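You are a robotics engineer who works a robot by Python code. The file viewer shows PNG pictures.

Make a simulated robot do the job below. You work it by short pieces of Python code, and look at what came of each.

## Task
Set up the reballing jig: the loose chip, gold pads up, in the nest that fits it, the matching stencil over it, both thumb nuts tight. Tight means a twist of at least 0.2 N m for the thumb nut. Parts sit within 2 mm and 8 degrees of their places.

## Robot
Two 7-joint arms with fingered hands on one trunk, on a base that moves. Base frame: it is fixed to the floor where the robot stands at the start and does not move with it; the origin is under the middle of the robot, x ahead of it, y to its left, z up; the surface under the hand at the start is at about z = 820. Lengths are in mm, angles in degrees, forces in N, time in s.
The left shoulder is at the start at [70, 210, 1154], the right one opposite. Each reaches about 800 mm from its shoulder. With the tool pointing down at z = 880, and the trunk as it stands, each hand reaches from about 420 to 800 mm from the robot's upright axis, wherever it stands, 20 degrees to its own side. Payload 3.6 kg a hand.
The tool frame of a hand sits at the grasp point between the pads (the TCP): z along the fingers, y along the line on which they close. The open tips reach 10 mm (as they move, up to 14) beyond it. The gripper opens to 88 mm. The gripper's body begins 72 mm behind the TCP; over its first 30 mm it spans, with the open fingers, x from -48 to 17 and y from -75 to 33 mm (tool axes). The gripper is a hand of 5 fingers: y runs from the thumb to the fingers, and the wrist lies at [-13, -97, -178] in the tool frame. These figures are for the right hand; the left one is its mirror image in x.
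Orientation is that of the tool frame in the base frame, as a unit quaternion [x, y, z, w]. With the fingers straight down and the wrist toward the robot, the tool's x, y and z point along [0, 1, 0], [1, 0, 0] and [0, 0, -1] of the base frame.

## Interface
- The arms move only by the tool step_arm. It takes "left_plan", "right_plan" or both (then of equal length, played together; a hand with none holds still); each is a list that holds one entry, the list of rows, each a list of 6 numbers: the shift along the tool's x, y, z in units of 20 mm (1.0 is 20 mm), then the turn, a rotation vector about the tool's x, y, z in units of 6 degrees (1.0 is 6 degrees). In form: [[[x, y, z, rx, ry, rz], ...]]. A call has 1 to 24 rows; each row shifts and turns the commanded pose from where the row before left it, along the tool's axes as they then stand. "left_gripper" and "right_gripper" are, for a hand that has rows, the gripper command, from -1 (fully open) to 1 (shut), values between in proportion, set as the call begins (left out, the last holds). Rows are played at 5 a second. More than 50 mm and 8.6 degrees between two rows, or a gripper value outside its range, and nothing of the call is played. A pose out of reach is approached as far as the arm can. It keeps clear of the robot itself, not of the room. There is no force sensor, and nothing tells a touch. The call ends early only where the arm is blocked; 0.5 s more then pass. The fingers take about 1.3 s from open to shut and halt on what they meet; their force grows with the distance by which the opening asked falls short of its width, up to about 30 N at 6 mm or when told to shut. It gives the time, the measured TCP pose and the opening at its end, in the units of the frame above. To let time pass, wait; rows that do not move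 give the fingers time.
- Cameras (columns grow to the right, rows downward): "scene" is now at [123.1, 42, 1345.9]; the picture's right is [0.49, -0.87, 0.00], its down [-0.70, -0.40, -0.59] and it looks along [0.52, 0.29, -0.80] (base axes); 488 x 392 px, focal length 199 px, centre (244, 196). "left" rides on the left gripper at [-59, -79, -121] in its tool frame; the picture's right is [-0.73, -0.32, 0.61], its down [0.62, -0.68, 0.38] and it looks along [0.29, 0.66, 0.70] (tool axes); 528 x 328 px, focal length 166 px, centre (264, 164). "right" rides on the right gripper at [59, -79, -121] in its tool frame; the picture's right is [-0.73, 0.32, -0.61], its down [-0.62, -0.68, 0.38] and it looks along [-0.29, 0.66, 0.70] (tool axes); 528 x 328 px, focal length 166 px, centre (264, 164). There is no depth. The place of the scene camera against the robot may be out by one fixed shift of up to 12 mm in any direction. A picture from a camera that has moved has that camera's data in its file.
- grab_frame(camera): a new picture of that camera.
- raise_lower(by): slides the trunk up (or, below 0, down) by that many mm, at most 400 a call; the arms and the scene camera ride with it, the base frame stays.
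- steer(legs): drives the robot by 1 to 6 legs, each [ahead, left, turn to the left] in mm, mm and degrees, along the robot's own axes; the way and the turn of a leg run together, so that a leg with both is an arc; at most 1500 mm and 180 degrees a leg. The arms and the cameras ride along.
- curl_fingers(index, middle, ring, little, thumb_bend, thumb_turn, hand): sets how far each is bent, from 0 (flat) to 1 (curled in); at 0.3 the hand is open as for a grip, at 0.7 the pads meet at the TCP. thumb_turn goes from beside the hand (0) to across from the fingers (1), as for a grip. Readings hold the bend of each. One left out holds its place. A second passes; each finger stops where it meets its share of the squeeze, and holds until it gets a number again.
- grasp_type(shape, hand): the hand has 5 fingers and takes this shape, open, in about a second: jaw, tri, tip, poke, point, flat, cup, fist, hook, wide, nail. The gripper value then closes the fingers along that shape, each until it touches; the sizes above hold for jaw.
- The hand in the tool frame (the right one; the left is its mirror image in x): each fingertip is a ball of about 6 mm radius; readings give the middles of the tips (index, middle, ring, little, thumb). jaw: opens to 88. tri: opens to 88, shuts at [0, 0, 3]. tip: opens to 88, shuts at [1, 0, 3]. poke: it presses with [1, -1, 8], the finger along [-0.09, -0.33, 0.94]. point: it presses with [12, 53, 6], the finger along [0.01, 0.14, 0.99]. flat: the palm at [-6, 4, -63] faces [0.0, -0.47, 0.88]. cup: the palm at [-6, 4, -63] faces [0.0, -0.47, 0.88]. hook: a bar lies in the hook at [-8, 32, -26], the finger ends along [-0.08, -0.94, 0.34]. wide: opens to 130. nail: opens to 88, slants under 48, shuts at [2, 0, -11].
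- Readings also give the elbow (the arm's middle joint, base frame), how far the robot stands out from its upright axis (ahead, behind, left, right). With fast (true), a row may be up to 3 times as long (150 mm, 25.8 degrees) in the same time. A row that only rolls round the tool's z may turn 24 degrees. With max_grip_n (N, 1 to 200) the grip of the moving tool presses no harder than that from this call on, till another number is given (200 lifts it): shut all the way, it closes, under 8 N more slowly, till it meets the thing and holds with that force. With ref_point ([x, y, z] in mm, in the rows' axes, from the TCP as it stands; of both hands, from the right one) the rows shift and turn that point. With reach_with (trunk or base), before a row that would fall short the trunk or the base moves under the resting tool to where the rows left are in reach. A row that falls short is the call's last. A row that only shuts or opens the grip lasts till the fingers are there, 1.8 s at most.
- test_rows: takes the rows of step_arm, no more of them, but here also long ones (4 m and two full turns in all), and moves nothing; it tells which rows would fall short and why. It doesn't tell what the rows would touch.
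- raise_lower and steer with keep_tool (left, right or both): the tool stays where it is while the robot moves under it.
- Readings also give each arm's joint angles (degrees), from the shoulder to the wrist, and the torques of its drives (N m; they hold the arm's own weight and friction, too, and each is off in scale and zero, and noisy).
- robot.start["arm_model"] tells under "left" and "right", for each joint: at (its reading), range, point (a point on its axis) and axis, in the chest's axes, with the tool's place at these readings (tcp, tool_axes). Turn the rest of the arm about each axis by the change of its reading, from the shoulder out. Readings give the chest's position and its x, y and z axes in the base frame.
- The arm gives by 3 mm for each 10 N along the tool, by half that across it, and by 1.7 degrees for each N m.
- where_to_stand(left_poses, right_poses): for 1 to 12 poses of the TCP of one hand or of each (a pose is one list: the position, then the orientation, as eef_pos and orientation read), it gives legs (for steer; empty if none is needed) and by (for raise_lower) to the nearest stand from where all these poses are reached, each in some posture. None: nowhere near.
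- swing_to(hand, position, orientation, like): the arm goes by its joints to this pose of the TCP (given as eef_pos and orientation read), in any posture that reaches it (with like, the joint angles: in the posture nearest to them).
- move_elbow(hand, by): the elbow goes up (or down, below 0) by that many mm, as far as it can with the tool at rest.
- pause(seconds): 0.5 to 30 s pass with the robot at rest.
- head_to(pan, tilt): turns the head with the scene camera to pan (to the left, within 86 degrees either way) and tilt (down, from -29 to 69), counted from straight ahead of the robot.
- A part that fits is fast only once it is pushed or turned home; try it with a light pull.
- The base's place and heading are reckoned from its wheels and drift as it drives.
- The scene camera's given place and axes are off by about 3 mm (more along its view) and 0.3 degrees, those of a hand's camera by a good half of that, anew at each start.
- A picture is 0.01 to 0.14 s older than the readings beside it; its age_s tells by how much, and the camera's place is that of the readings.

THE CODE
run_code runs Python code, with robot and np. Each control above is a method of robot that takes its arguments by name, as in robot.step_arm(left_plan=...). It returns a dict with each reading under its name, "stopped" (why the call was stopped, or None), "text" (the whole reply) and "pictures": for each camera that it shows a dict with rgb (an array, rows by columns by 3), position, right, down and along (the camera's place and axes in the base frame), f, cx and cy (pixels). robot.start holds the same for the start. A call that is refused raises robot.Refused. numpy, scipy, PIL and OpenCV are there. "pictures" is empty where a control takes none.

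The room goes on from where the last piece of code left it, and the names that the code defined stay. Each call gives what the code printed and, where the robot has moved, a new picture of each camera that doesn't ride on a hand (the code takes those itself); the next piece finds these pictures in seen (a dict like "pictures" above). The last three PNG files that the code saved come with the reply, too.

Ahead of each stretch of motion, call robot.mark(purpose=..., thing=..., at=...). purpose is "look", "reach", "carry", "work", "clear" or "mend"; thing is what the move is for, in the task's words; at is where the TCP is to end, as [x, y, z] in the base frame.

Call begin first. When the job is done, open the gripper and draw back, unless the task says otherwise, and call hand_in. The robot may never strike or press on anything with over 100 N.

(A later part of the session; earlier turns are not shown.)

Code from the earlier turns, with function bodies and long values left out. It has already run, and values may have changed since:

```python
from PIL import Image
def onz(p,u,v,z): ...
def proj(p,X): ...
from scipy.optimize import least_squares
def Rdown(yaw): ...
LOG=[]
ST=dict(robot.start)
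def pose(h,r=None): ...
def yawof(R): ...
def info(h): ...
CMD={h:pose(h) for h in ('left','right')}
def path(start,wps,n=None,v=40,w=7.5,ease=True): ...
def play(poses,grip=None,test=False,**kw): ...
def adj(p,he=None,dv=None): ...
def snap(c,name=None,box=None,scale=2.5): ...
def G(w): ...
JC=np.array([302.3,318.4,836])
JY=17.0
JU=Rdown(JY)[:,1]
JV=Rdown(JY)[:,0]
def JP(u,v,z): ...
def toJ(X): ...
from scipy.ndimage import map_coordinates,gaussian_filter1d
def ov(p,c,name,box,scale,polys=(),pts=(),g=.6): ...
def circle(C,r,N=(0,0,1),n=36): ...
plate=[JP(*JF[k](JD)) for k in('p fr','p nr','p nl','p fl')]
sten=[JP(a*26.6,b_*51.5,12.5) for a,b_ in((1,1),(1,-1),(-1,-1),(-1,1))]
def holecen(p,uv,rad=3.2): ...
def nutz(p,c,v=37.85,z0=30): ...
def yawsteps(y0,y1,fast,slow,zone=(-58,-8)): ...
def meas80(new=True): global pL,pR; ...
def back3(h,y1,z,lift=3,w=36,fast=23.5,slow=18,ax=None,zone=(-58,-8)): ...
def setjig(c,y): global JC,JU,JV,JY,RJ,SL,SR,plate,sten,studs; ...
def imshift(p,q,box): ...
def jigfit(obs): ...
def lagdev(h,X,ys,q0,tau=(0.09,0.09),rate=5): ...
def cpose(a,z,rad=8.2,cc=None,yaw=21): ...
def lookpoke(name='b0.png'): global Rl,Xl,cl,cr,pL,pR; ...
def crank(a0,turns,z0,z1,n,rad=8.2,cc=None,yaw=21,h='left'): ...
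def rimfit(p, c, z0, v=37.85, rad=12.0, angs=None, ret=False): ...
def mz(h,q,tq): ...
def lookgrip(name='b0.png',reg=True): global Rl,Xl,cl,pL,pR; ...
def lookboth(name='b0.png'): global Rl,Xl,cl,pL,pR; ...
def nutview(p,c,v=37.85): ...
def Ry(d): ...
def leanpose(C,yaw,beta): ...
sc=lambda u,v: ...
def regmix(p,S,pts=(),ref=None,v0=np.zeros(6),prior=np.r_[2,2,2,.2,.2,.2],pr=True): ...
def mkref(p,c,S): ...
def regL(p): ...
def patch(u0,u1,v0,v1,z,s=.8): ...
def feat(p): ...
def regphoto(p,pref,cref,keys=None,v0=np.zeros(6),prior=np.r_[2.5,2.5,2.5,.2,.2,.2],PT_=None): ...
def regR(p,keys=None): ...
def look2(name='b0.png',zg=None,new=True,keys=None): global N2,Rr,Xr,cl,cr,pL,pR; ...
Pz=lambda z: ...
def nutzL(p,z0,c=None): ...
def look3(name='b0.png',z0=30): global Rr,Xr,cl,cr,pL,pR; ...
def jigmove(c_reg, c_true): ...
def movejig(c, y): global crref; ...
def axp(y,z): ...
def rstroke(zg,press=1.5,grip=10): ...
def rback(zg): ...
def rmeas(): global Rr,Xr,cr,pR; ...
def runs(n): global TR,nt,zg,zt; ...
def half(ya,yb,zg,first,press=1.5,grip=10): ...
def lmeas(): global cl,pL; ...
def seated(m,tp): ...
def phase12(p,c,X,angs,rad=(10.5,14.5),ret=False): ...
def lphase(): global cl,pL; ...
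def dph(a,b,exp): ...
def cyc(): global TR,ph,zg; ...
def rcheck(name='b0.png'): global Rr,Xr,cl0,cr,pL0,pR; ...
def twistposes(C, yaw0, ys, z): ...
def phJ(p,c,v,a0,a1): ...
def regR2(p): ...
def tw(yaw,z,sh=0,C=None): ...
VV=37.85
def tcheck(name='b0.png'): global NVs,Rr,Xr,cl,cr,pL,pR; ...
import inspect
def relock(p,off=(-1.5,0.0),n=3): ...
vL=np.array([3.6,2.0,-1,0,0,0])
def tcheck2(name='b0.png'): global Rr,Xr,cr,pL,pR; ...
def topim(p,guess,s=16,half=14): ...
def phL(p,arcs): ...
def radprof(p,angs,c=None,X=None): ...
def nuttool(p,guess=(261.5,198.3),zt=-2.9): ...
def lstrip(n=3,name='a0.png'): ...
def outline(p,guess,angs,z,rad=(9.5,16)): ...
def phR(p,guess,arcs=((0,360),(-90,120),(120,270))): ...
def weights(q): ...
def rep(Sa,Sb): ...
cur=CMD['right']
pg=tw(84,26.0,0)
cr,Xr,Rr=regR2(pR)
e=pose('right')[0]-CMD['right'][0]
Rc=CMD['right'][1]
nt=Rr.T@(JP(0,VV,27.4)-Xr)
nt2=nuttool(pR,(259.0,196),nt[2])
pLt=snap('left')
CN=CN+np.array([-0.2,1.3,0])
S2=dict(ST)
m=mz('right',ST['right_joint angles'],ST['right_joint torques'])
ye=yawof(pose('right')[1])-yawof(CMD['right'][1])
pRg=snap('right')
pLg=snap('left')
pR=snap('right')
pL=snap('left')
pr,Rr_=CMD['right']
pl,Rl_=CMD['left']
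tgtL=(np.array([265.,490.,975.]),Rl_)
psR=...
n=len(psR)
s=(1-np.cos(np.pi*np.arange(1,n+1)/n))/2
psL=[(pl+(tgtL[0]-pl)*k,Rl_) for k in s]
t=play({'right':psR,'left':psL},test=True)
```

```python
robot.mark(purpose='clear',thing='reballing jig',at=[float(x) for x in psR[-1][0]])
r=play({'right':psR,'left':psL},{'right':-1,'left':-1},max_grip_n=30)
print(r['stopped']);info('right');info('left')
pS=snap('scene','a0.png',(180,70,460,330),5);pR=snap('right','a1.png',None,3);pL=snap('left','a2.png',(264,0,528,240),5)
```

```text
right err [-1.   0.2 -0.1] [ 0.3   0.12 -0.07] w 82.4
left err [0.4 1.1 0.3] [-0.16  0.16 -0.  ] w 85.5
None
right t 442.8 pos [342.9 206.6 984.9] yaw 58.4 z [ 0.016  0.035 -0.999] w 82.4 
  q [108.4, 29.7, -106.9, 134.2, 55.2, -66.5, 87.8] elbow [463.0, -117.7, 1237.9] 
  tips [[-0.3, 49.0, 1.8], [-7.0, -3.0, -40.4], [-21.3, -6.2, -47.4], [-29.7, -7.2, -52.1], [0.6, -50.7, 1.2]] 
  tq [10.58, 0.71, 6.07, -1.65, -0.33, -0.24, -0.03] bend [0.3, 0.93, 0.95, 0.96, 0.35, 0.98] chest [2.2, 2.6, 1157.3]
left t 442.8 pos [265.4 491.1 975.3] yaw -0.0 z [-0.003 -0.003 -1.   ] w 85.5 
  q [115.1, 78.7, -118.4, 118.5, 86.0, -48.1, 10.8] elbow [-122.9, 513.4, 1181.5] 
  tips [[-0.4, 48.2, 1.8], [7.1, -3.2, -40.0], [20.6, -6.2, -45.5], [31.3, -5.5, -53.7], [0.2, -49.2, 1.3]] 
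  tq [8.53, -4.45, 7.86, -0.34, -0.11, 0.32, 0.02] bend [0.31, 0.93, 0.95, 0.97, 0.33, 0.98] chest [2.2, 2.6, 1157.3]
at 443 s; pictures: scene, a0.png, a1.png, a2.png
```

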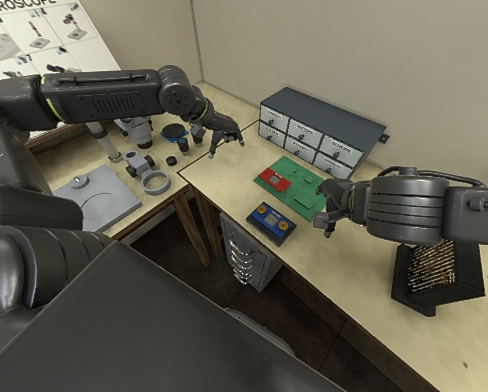

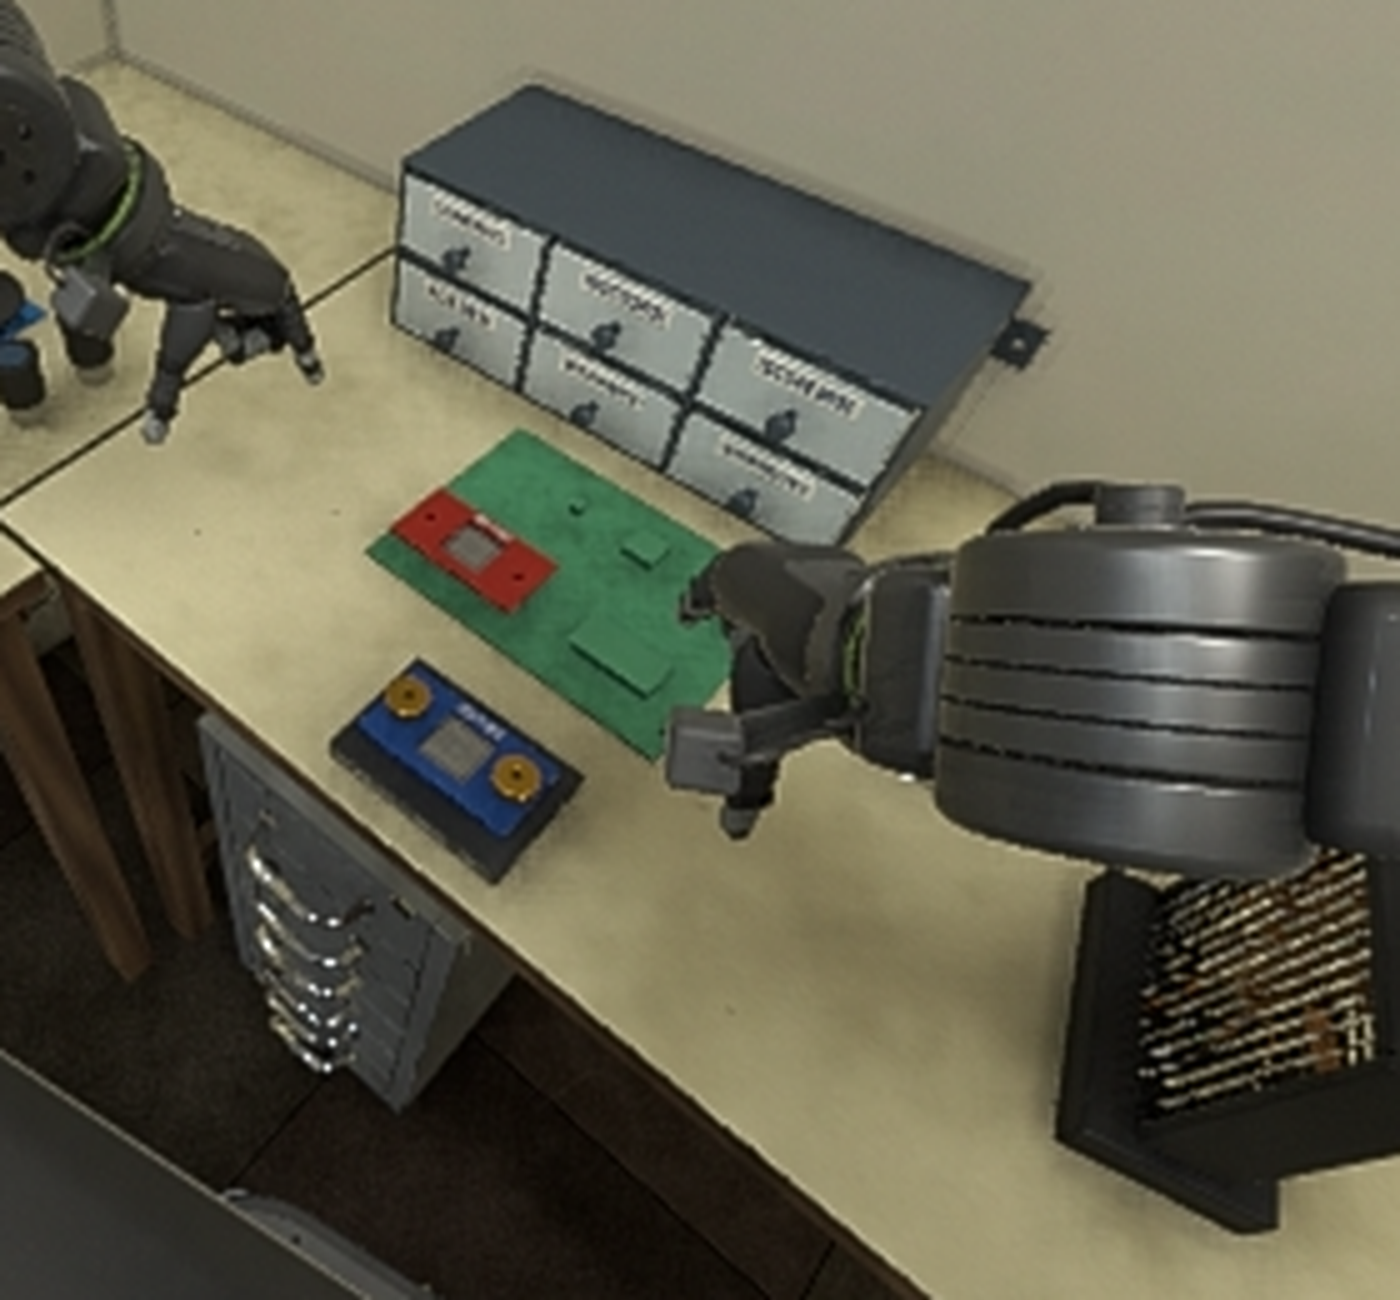

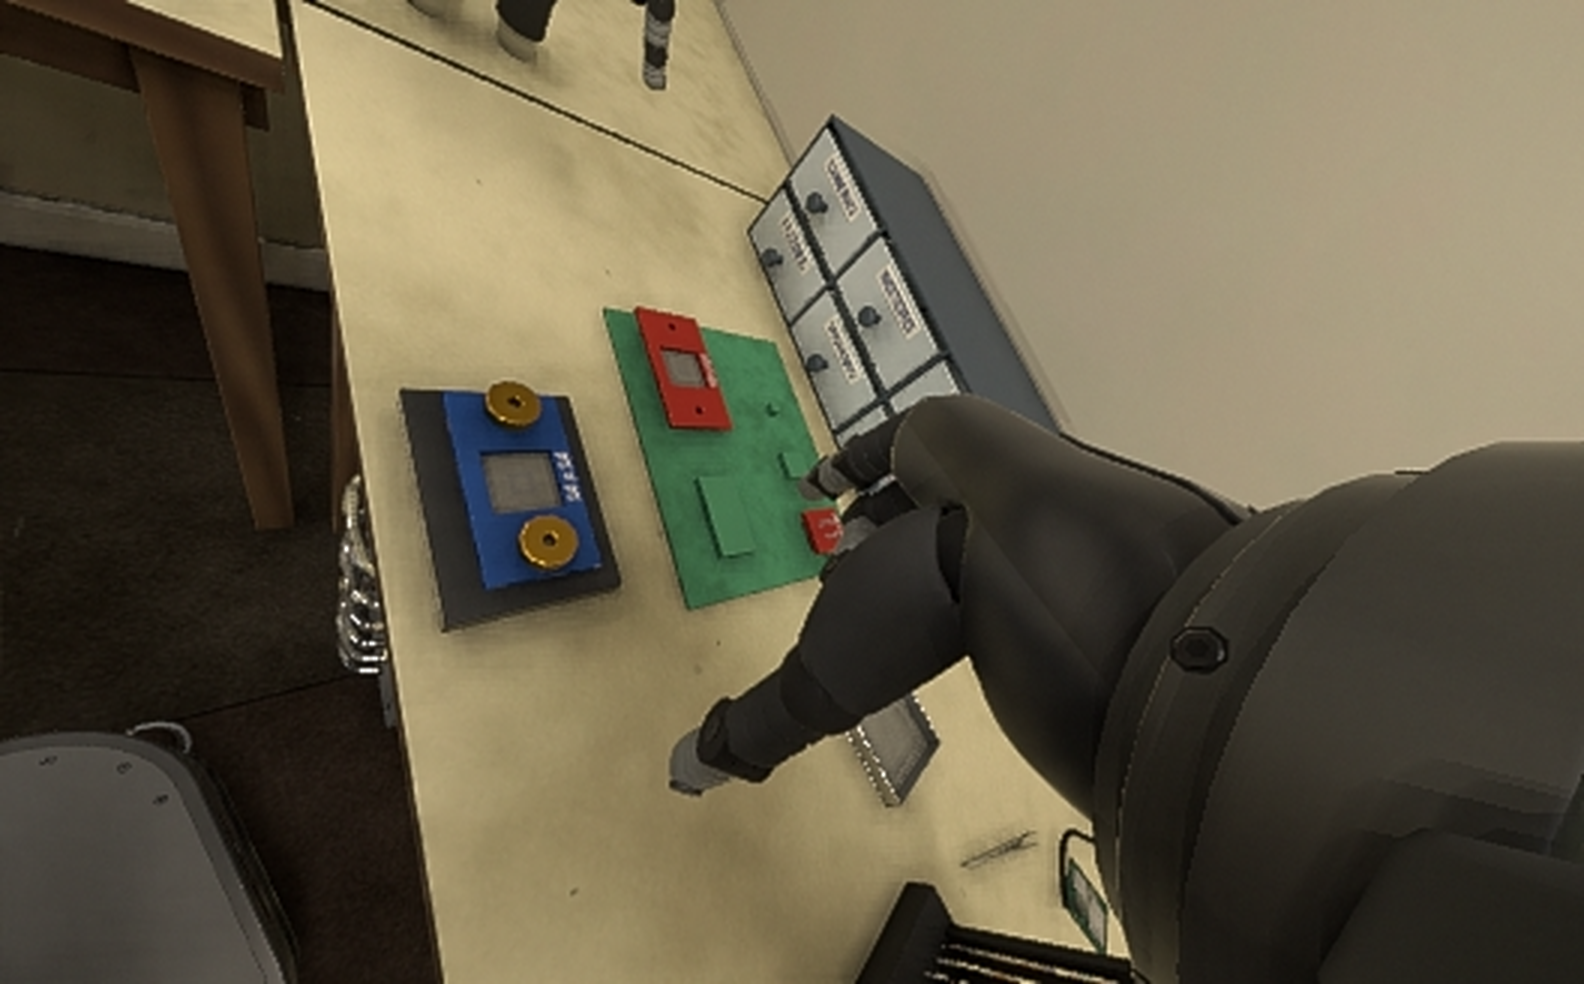

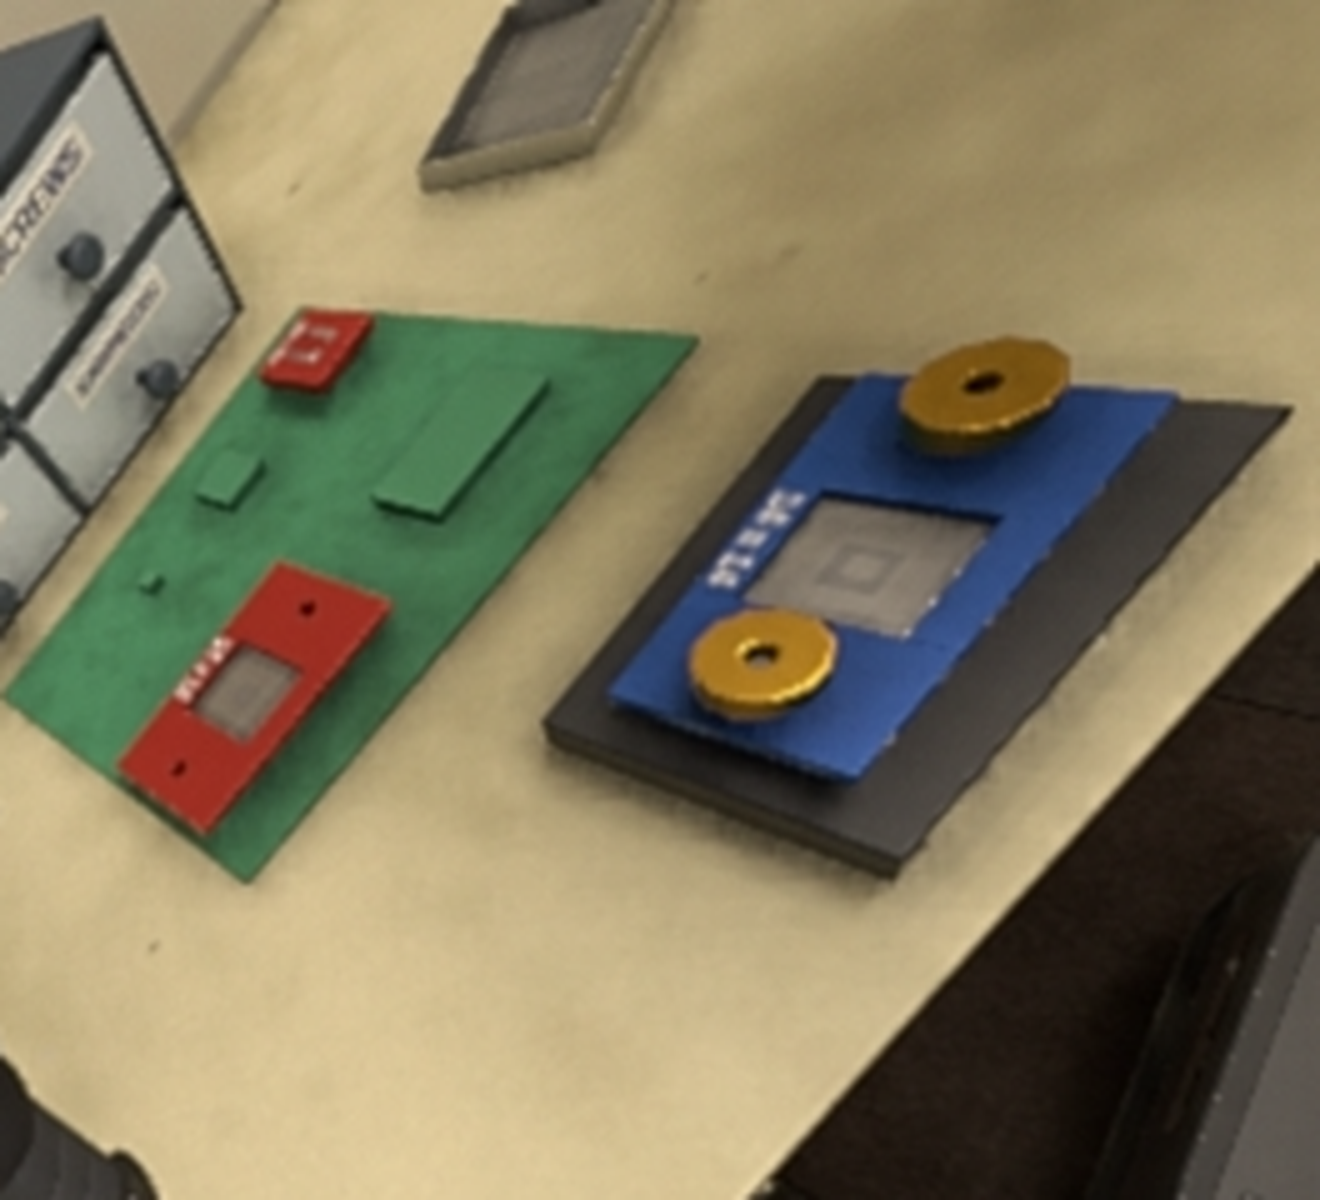

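```python
Ss=[p for p in LOG if p['cam']=='scene']
print([(p['st'].get('time'),np.round(p['along'],2).tolist()) for p in Ss][:12])
cand=[p for p in Ss if np.dot(p['along'],pS['along'])>0.999]
p0=cand[0];print(p0['st'].get('time'))
o=np.concatenate([np.array(Image.fromarray(p['rgb']).crop((30,60,488,340)).resize((1374,840),Image.LANCZOS)) for p in (p0,pS)],0)
Image.fromarray(o).save('a0.png')
cr,Xr,Rr=relock(pR,n=2);print(JC,JY,'shift',np.linalg.norm(JC[:2]-[302.3,318.4]))
print('nut tops',nutz(pR,cr,37.85,27.4),nutz(pR,cr,-37.6,27.4))
```

```text
[(93.5, [0.3, 0.51, -0.8]), (178.4, [0.3, 0.51, -0.8]), (219.6, [0.3, 0.51, -0.8]), (402.3, [0.3, 0.51, -0.8]), (442.8, [0.3, 0.51, -0.8])]
93.5
dv [-1.03  1.43  8.65 -1.25 -0.39  0.52] {'snl': 0.51, 'snear': 0.97, 'pnl': 0.95, 'wnr': 0.96, 'pleft': 0.8, 'nutr': 0.94}
dv [-0.92  0.25  7.44 -1.09 -0.36  0.21] {'snl': 0.48, 'snear': 0.97, 'pnl': 0.96, 'wnr': 0.96, 'pleft': 0.82, 'nutr': 0.94}
dv [-1.3   0.03  7.16 -1.03 -0.35  0.05] {'snl': 0.48, 'snear': 0.97, 'pnl': 0.96, 'wnr': 0.96, 'pleft': 0.82, 'nutr': 0.94}
[297.30115946 299.57412657 836.        ] 17.726806308316927 shift 19.478242150499646
nut tops (np.float64(29.65), np.float64(0.37)) (np.float64(28.0), np.float64(0.16))
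at 443 s; pictures: a0.png
```

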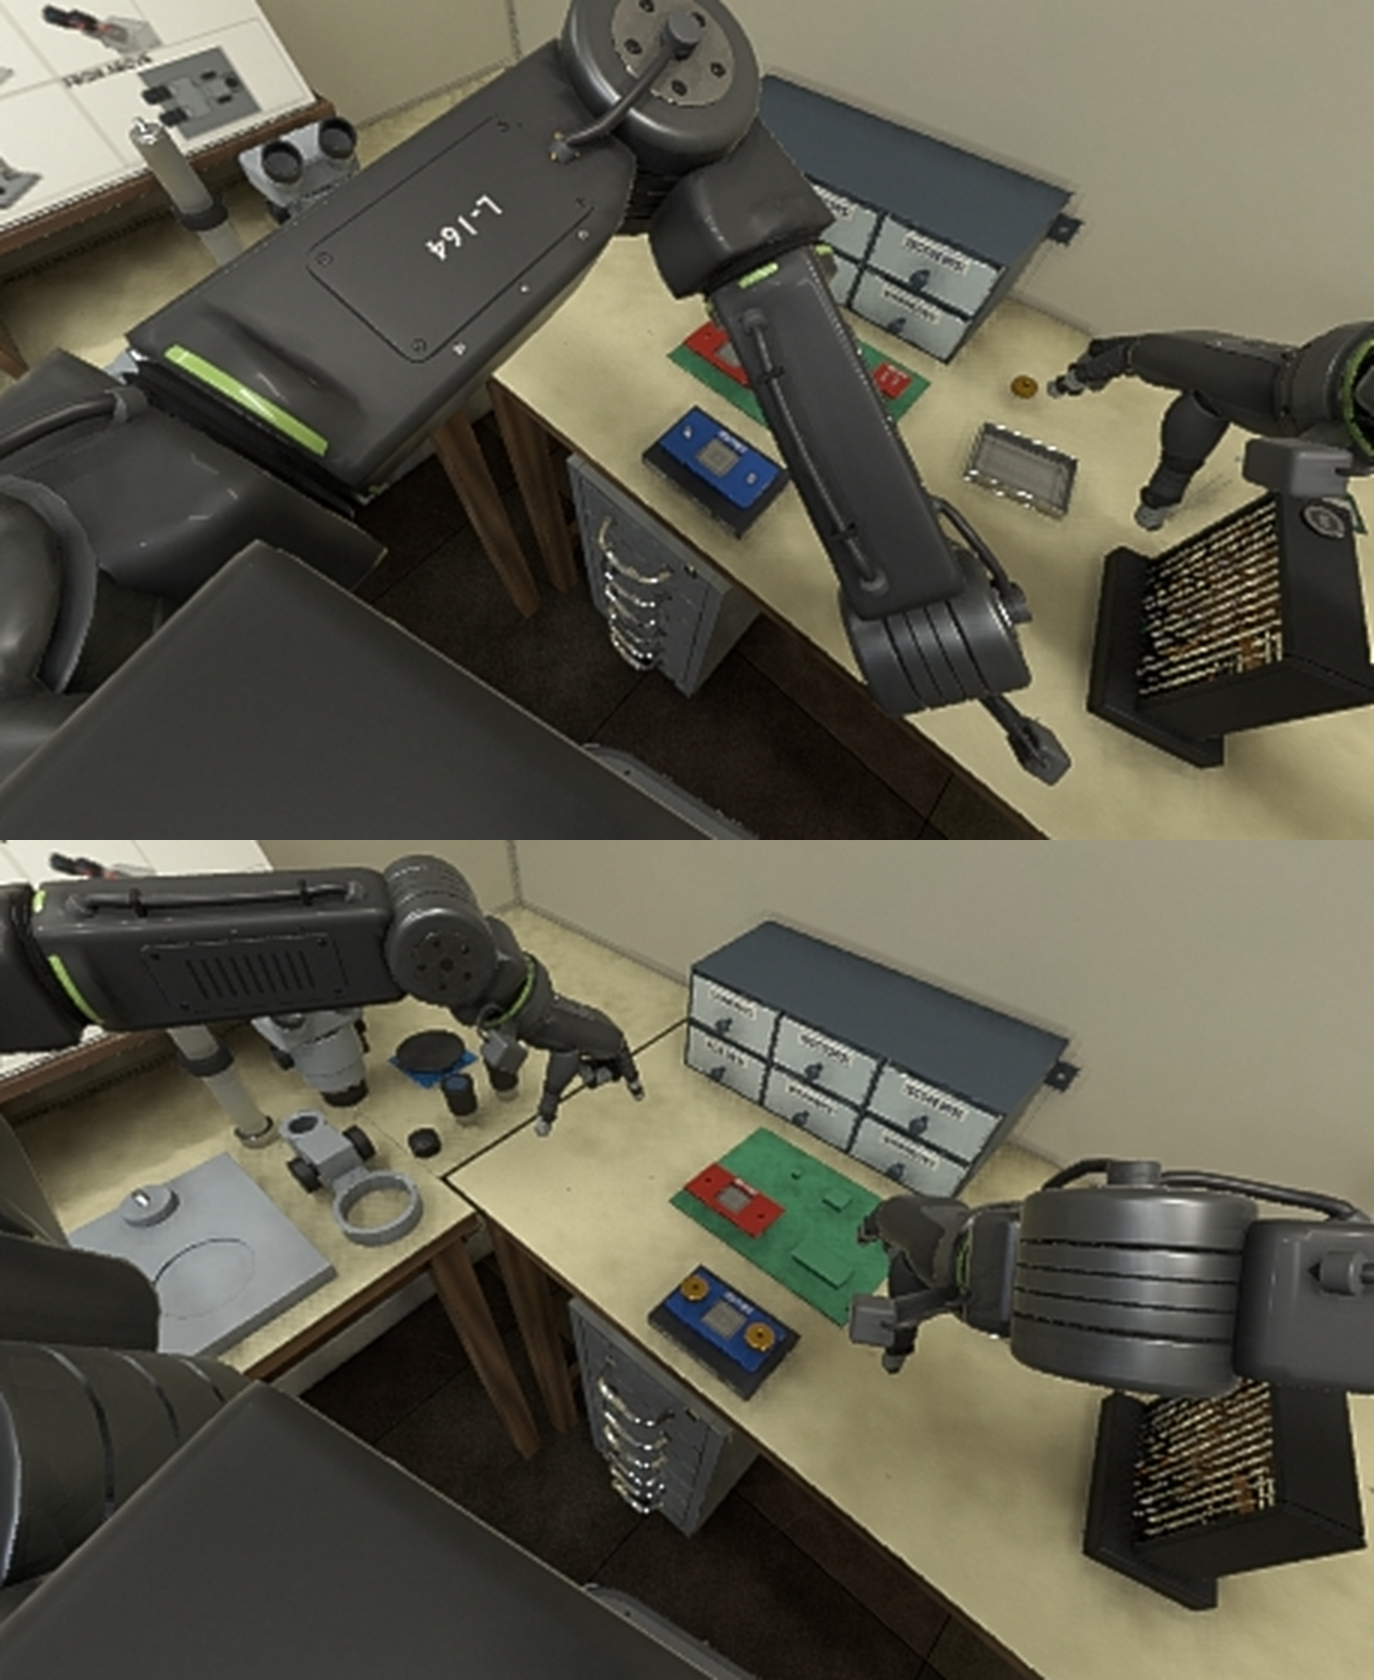

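```python
movejig([297.05,300.63],18.5)
for t in (417.8,435.5,440.3):
    p=[q for q in LOG if q['cam']=='right' and q['st'].get('time')==t][-1]
    c,X,R=relock(p,n=1);print(t,'left',nutz(p,c,37.85,27.4),'right',nutz(p,c,-37.6,27.4))
c0=adj(pR,None,np.array([-1.5,0,-1.5,0,0,0.]))
ov(pR,c0,'a0.png',(120,110,220,220),10,[plate,sten,circle(JP(0,37.85,27.4),12.5),circle(JP(0,-37.85,27.4),12.5)])
```

```text
dv [ 1.13 -0.78 -1.89  0.07 -0.01 -0.35] {'snl': 0.99, 'snear': 0.99, 'pnl': 1.0, 'wnr': 0.91, 'pleft': 0.99, 'nutr': 0.99}
dv [-1.46  0.05 -1.89 -0.01 -0.03 -0.12] {'snl': 0.99, 'snear': 0.99, 'pnl': 1.0, 'wnr': 0.91, 'pleft': 0.99, 'nutr': 0.99}
417.8 left (np.float64(27.4), np.float64(0.07)) right (np.float64(27.65), np.float64(0.05))
dv [-2.74  0.51 -0.94 -0.17 -0.18  0.64] {'snl': 0.98, 'snear': 0.96, 'pnl': 0.97, 'wnr': 0.95, 'pleft': 0.99, 'nutr': 0.98}
dv [-1.67 -0.06 -0.81 -0.   -0.11  0.27] {'snl': 0.98, 'snear': 0.95, 'pnl': 0.98, 'wnr': 0.95, 'pleft': 0.99, 'nutr': 0.98}
435.5 left (np.float64(28.2), np.float64(0.39)) right (np.float64(27.55), np.float64(0.07))
dv [-0.81 -0.14 -1.36  0.03 -0.11  0.31] {'snl': 0.99, 'snear': 0.93, 'pnl': 0.97, 'wnr': 0.95, 'pleft': 0.99, 'nutr': 0.97}
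dv [-1.57 -0.04 -1.29  0.12 -0.07  0.12] {'snl': 0.99, 'snear': 0.93, 'pnl': 0.97, 'wnr': 0.95, 'pleft': 0.99, 'nutr': 0.97}
440.3 left (np.float64(28.35), np.float64(0.46)) right (np.float64(27.7), np.float64(0.24))
at 443 s; pictures: a0.png
```

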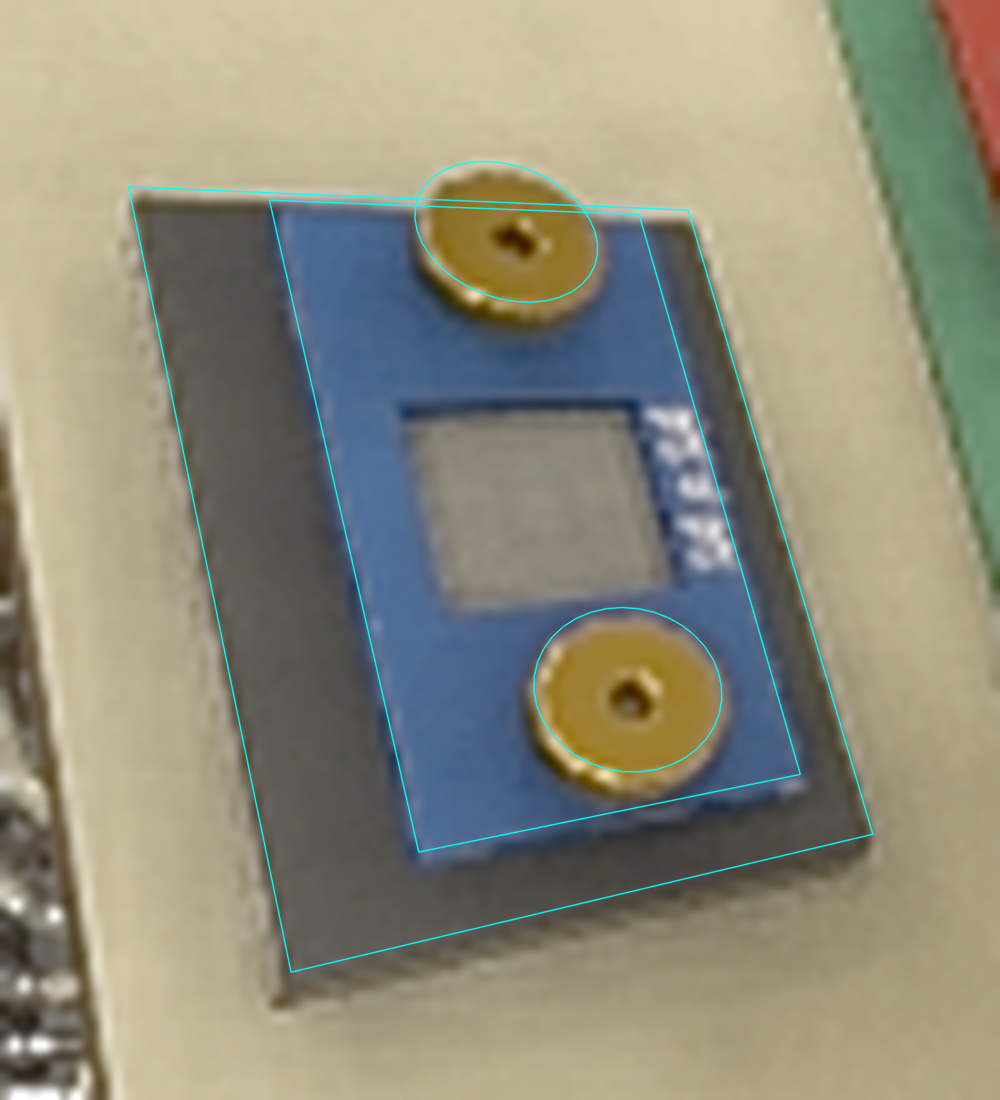

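```python
def lastp(cam,t): return [q for q in LOG if q['cam']==cam and q['st'].get('time')==t][-1]
pa=lastp('left',417.8)
for t in (424.5,431.8,435.5,440.3):
    pb=lastp('left',t)
    ha=holecen(pa,np.array((419.4,108.6)),rad=4.5);hb=holecen(pb,np.array((418.5,107.)),rad=4.5)
    c=adj(pa,None,vL);out={}
    for k,box,uv,z in (('sten corner',(438,134,456,150),(447,142),12.5),('plate corner',(448,155,470,175),(459,164),0),('window corner',(450,97,466,108),(459,103),12.5)):
        s,q=imshift(pa,pb,box);out[k]=((onz(c,uv[0]+s[0],uv[1]+s[1],836+z)-onz(c,uv[0],uv[1],836+z))[:2].round(2).tolist(),q)
    print(t,'nut',(onz(c,hb[0],hb[1],863.4)-onz(c,ha[0],ha[1],863.4))[:2].round(2),out)
```

```text
424.5 nut [0.03 0.07] {'sten corner': ([-0.09, 0.1], 0.987), 'plate corner': ([-0.03, -0.02], 0.997), 'window corner': ([-0.09, -0.22], 0.823)}
431.8 nut [ 2.22 -0.84] {'sten corner': ([2.36, 0.32], 0.839), 'plate corner': ([2.32, 0.55], 0.987), 'window corner': ([1.13, -0.54], 0.851)}
Traceback (most recent call last):
  File "code207", line 8, in <module>
    s,q=imshift(pa,pb,box);out[k]=((onz(c,uv[0]+s[0],uv[1]+s[1],836+z)-onz(c,uv[0],uv[1],836+z))[:2].round(2).tolist(),q)
        ~~~~~~~^^^^^^^^^^^
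  File "code110", line 12, in imshift
    M=np.eye(2,3,dtype=np.float32);cc,M=cv2.findTransformECC(a,b,M,cv2.MOTION_TRANSLATION,(3,100,1e-5),None,1);return M[:,2].round(2),round(cc,3)
                                        ~~~~~~~~~~~~~~~~~~~~^^^^^^^^^^^^^^^^^^^^^^^^^^^^^^^^^^^^^^^^^^^^^^^^^^
cv2.error: OpenCV(4.12.0) /io/opencv/modules/video/src/ecc.cpp:574: error: (-7:Iterations do not converge) NaN encountered. in function 'findTransformECC'
at 443 s; pictures: none, as the robot has not moved
```

```python
def chroma(p):
    im=p['rgb'].astype(float);return (im[...,0]-im[...,2])/(im.sum(2)+15)
def edge_sub(img,a,b,n=14,rad=3.0):
    a,b=np.array(a,float),np.array(b,float);t=(b-a)/np.linalg.norm(b-a);nn=np.array([-t[1],t[0]]);ss=np.arange(-rad,rad,.05);P=[]
    for k in np.linspace(0,1,n):
        q=a+(b-a)*k+ss[:,None]*nn;pr=map_coordinates(img,[q[:,1]-.5,q[:,0]-.5],order=3);g=np.abs(np.gradient(gaussian_filter1d(pr,6)));w=np.clip(g-.5*g.max(),0,None)
        P.append(a+(b-a)*k+nn*(w*ss).sum()/w.sum())
    return np.array(P)
def fitframe(p,c):
    ch=chroma(p);lum=np.log(p['rgb'].astype(float).sum(2)+20)
    segs={'sten left end':(ch,(-24,51.5,11),(-6,51.5,11)),'sten near':(ch,(-26.6,46,12.5),(-26.6,-10,12.5)),'plate near':(lum,(-41.1,55,0),(-41.1,-10,0))}
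    v=np.zeros(3);out={}
    for k,(img,A,B) in segs.items():
        E=edge_sub(img,proj(c,JP(*A)),proj(c,JP(*B)),rad=4.5);X=np.array([toJ(onz(c,e[0],e[1],836+A[2])) for e in E]);out[k]=X
    a=np.polyfit(out['sten near'][:,1],out['sten near'][:,0],1);b=np.polyfit(out['plate near'][:,1],out['plate near'][:,0],1)
    th=-(a[0]+b[0])/2
    u0=np.polyval(a,37.85);v0=np.median(out['sten left end'][:,1])+th*15
    # nut outline, lower silhouette
    angs=np.r_[np.arange(95,165,3.)];rr=np.arange(9,17,.04);P=[]
    for z,an in ((19.3,np.arange(80,170,3.)),(27.4,np.arange(-100,30,3.))):
        for a_ in an:
            e=np.cos(np.radians(a_))*JU+np.sin(np.radians(a_))*JV;uv=proj(c,JP(0,37.85,z)+rr[:,None]*e)
            pr=map_coordinates(ch,[uv[:,1]-.5,uv[:,0]-.5],order=3);g=-np.gradient(gaussian_filter1d(pr,6));w=np.clip(g-.5*g.max(),0,None);r_=(w*rr).sum()/w.sum()
            P.append([r_*np.cos(np.radians(a_)),r_*np.sin(np.radians(a_))])
    P=np.array(P);s=least_squares(lambda x:np.linalg.norm(P-x[:2],axis=1)-x[2],[0,0,12.5],loss='soft_l1',f_scale=.3)
    return np.round([np.degrees(th),s.x[0]-(u0+26.6),s.x[1]-(v0-51.5),s.x[2]],2)
movejig([296.0,301.0],18.7)
for t in (417.8,424.5,431.8,435.5,440.3):
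    p=lastp('left',t);print(t,'jig yaw, nut du, dv, R',fitframe(p,adj(p,None,np.array([3.6,2.0,-1,0,0,0]))))
```

```text
code208:7: RuntimeWarning: invalid value encountered in divide
  P.append(a+(b-a)*k+nn*(w*ss).sum()/w.sum())
Traceback (most recent call last):
  File "code208", line 29, in <module>
    p=lastp('left',t);print(t,'jig yaw, nut du, dv, R',fitframe(p,adj(p,None,np.array([3.6,2.0,-1,0,0,0]))))
                                                       ~~~~~~~~^^^^^^^^^^^^^^^^^^^^^^^^^^^^^^^^^^^^^^^^^^^^
  File "code208", line 15, in fitframe
    a=np.polyfit(out['sten near'][:,1],out['sten near'][:,0],1);b=np.polyfit(out['plate near'][:,1],out['plate near'][:,0],1)
                                                                  ~~~~~~~~~~^^^^^^^^^^^^^^^^^^^^^^^^^^^^^^^^^^^^^^^^^^^^^^^^^
numpy.linalg.LinAlgError: SVD did not converge in Linear Least Squares
at 443 s; pictures: none, as the robot has not moved
```

```python
src=inspect.getsource(fitframe).replace("(-41.1,-10,0)","(-41.1,15,0)").replace("(-26.6,-10,12.5)","(-26.6,8,12.5)")
exec(src)
for t in (417.8,424.5,431.8,435.5,440.3):
    p=lastp('left',t);print(t,'jig yaw, nut du, dv, R',fitframe(p,adj(p,None,np.array([3.6,2.0,-1,0,0,0]))))
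```

```text
417.8 jig yaw, nut du, dv, R [ 0.06  1.64  0.48 12.61]
424.5 jig yaw, nut du, dv, R [ 0.19  1.16  0.82 12.1 ]
431.8 jig yaw, nut du, dv, R [ 1.25  1.3  -0.83 12.65]
435.5 jig yaw, nut du, dv, R [ 0.81  1.32  0.07 12.59]
440.3 jig yaw, nut du, dv, R [-1.02  1.32  0.7  12.55]
at 443 s; pictures: none, as the robot has not moved
```

Request:
hand_in()

```text
Handed in.
```

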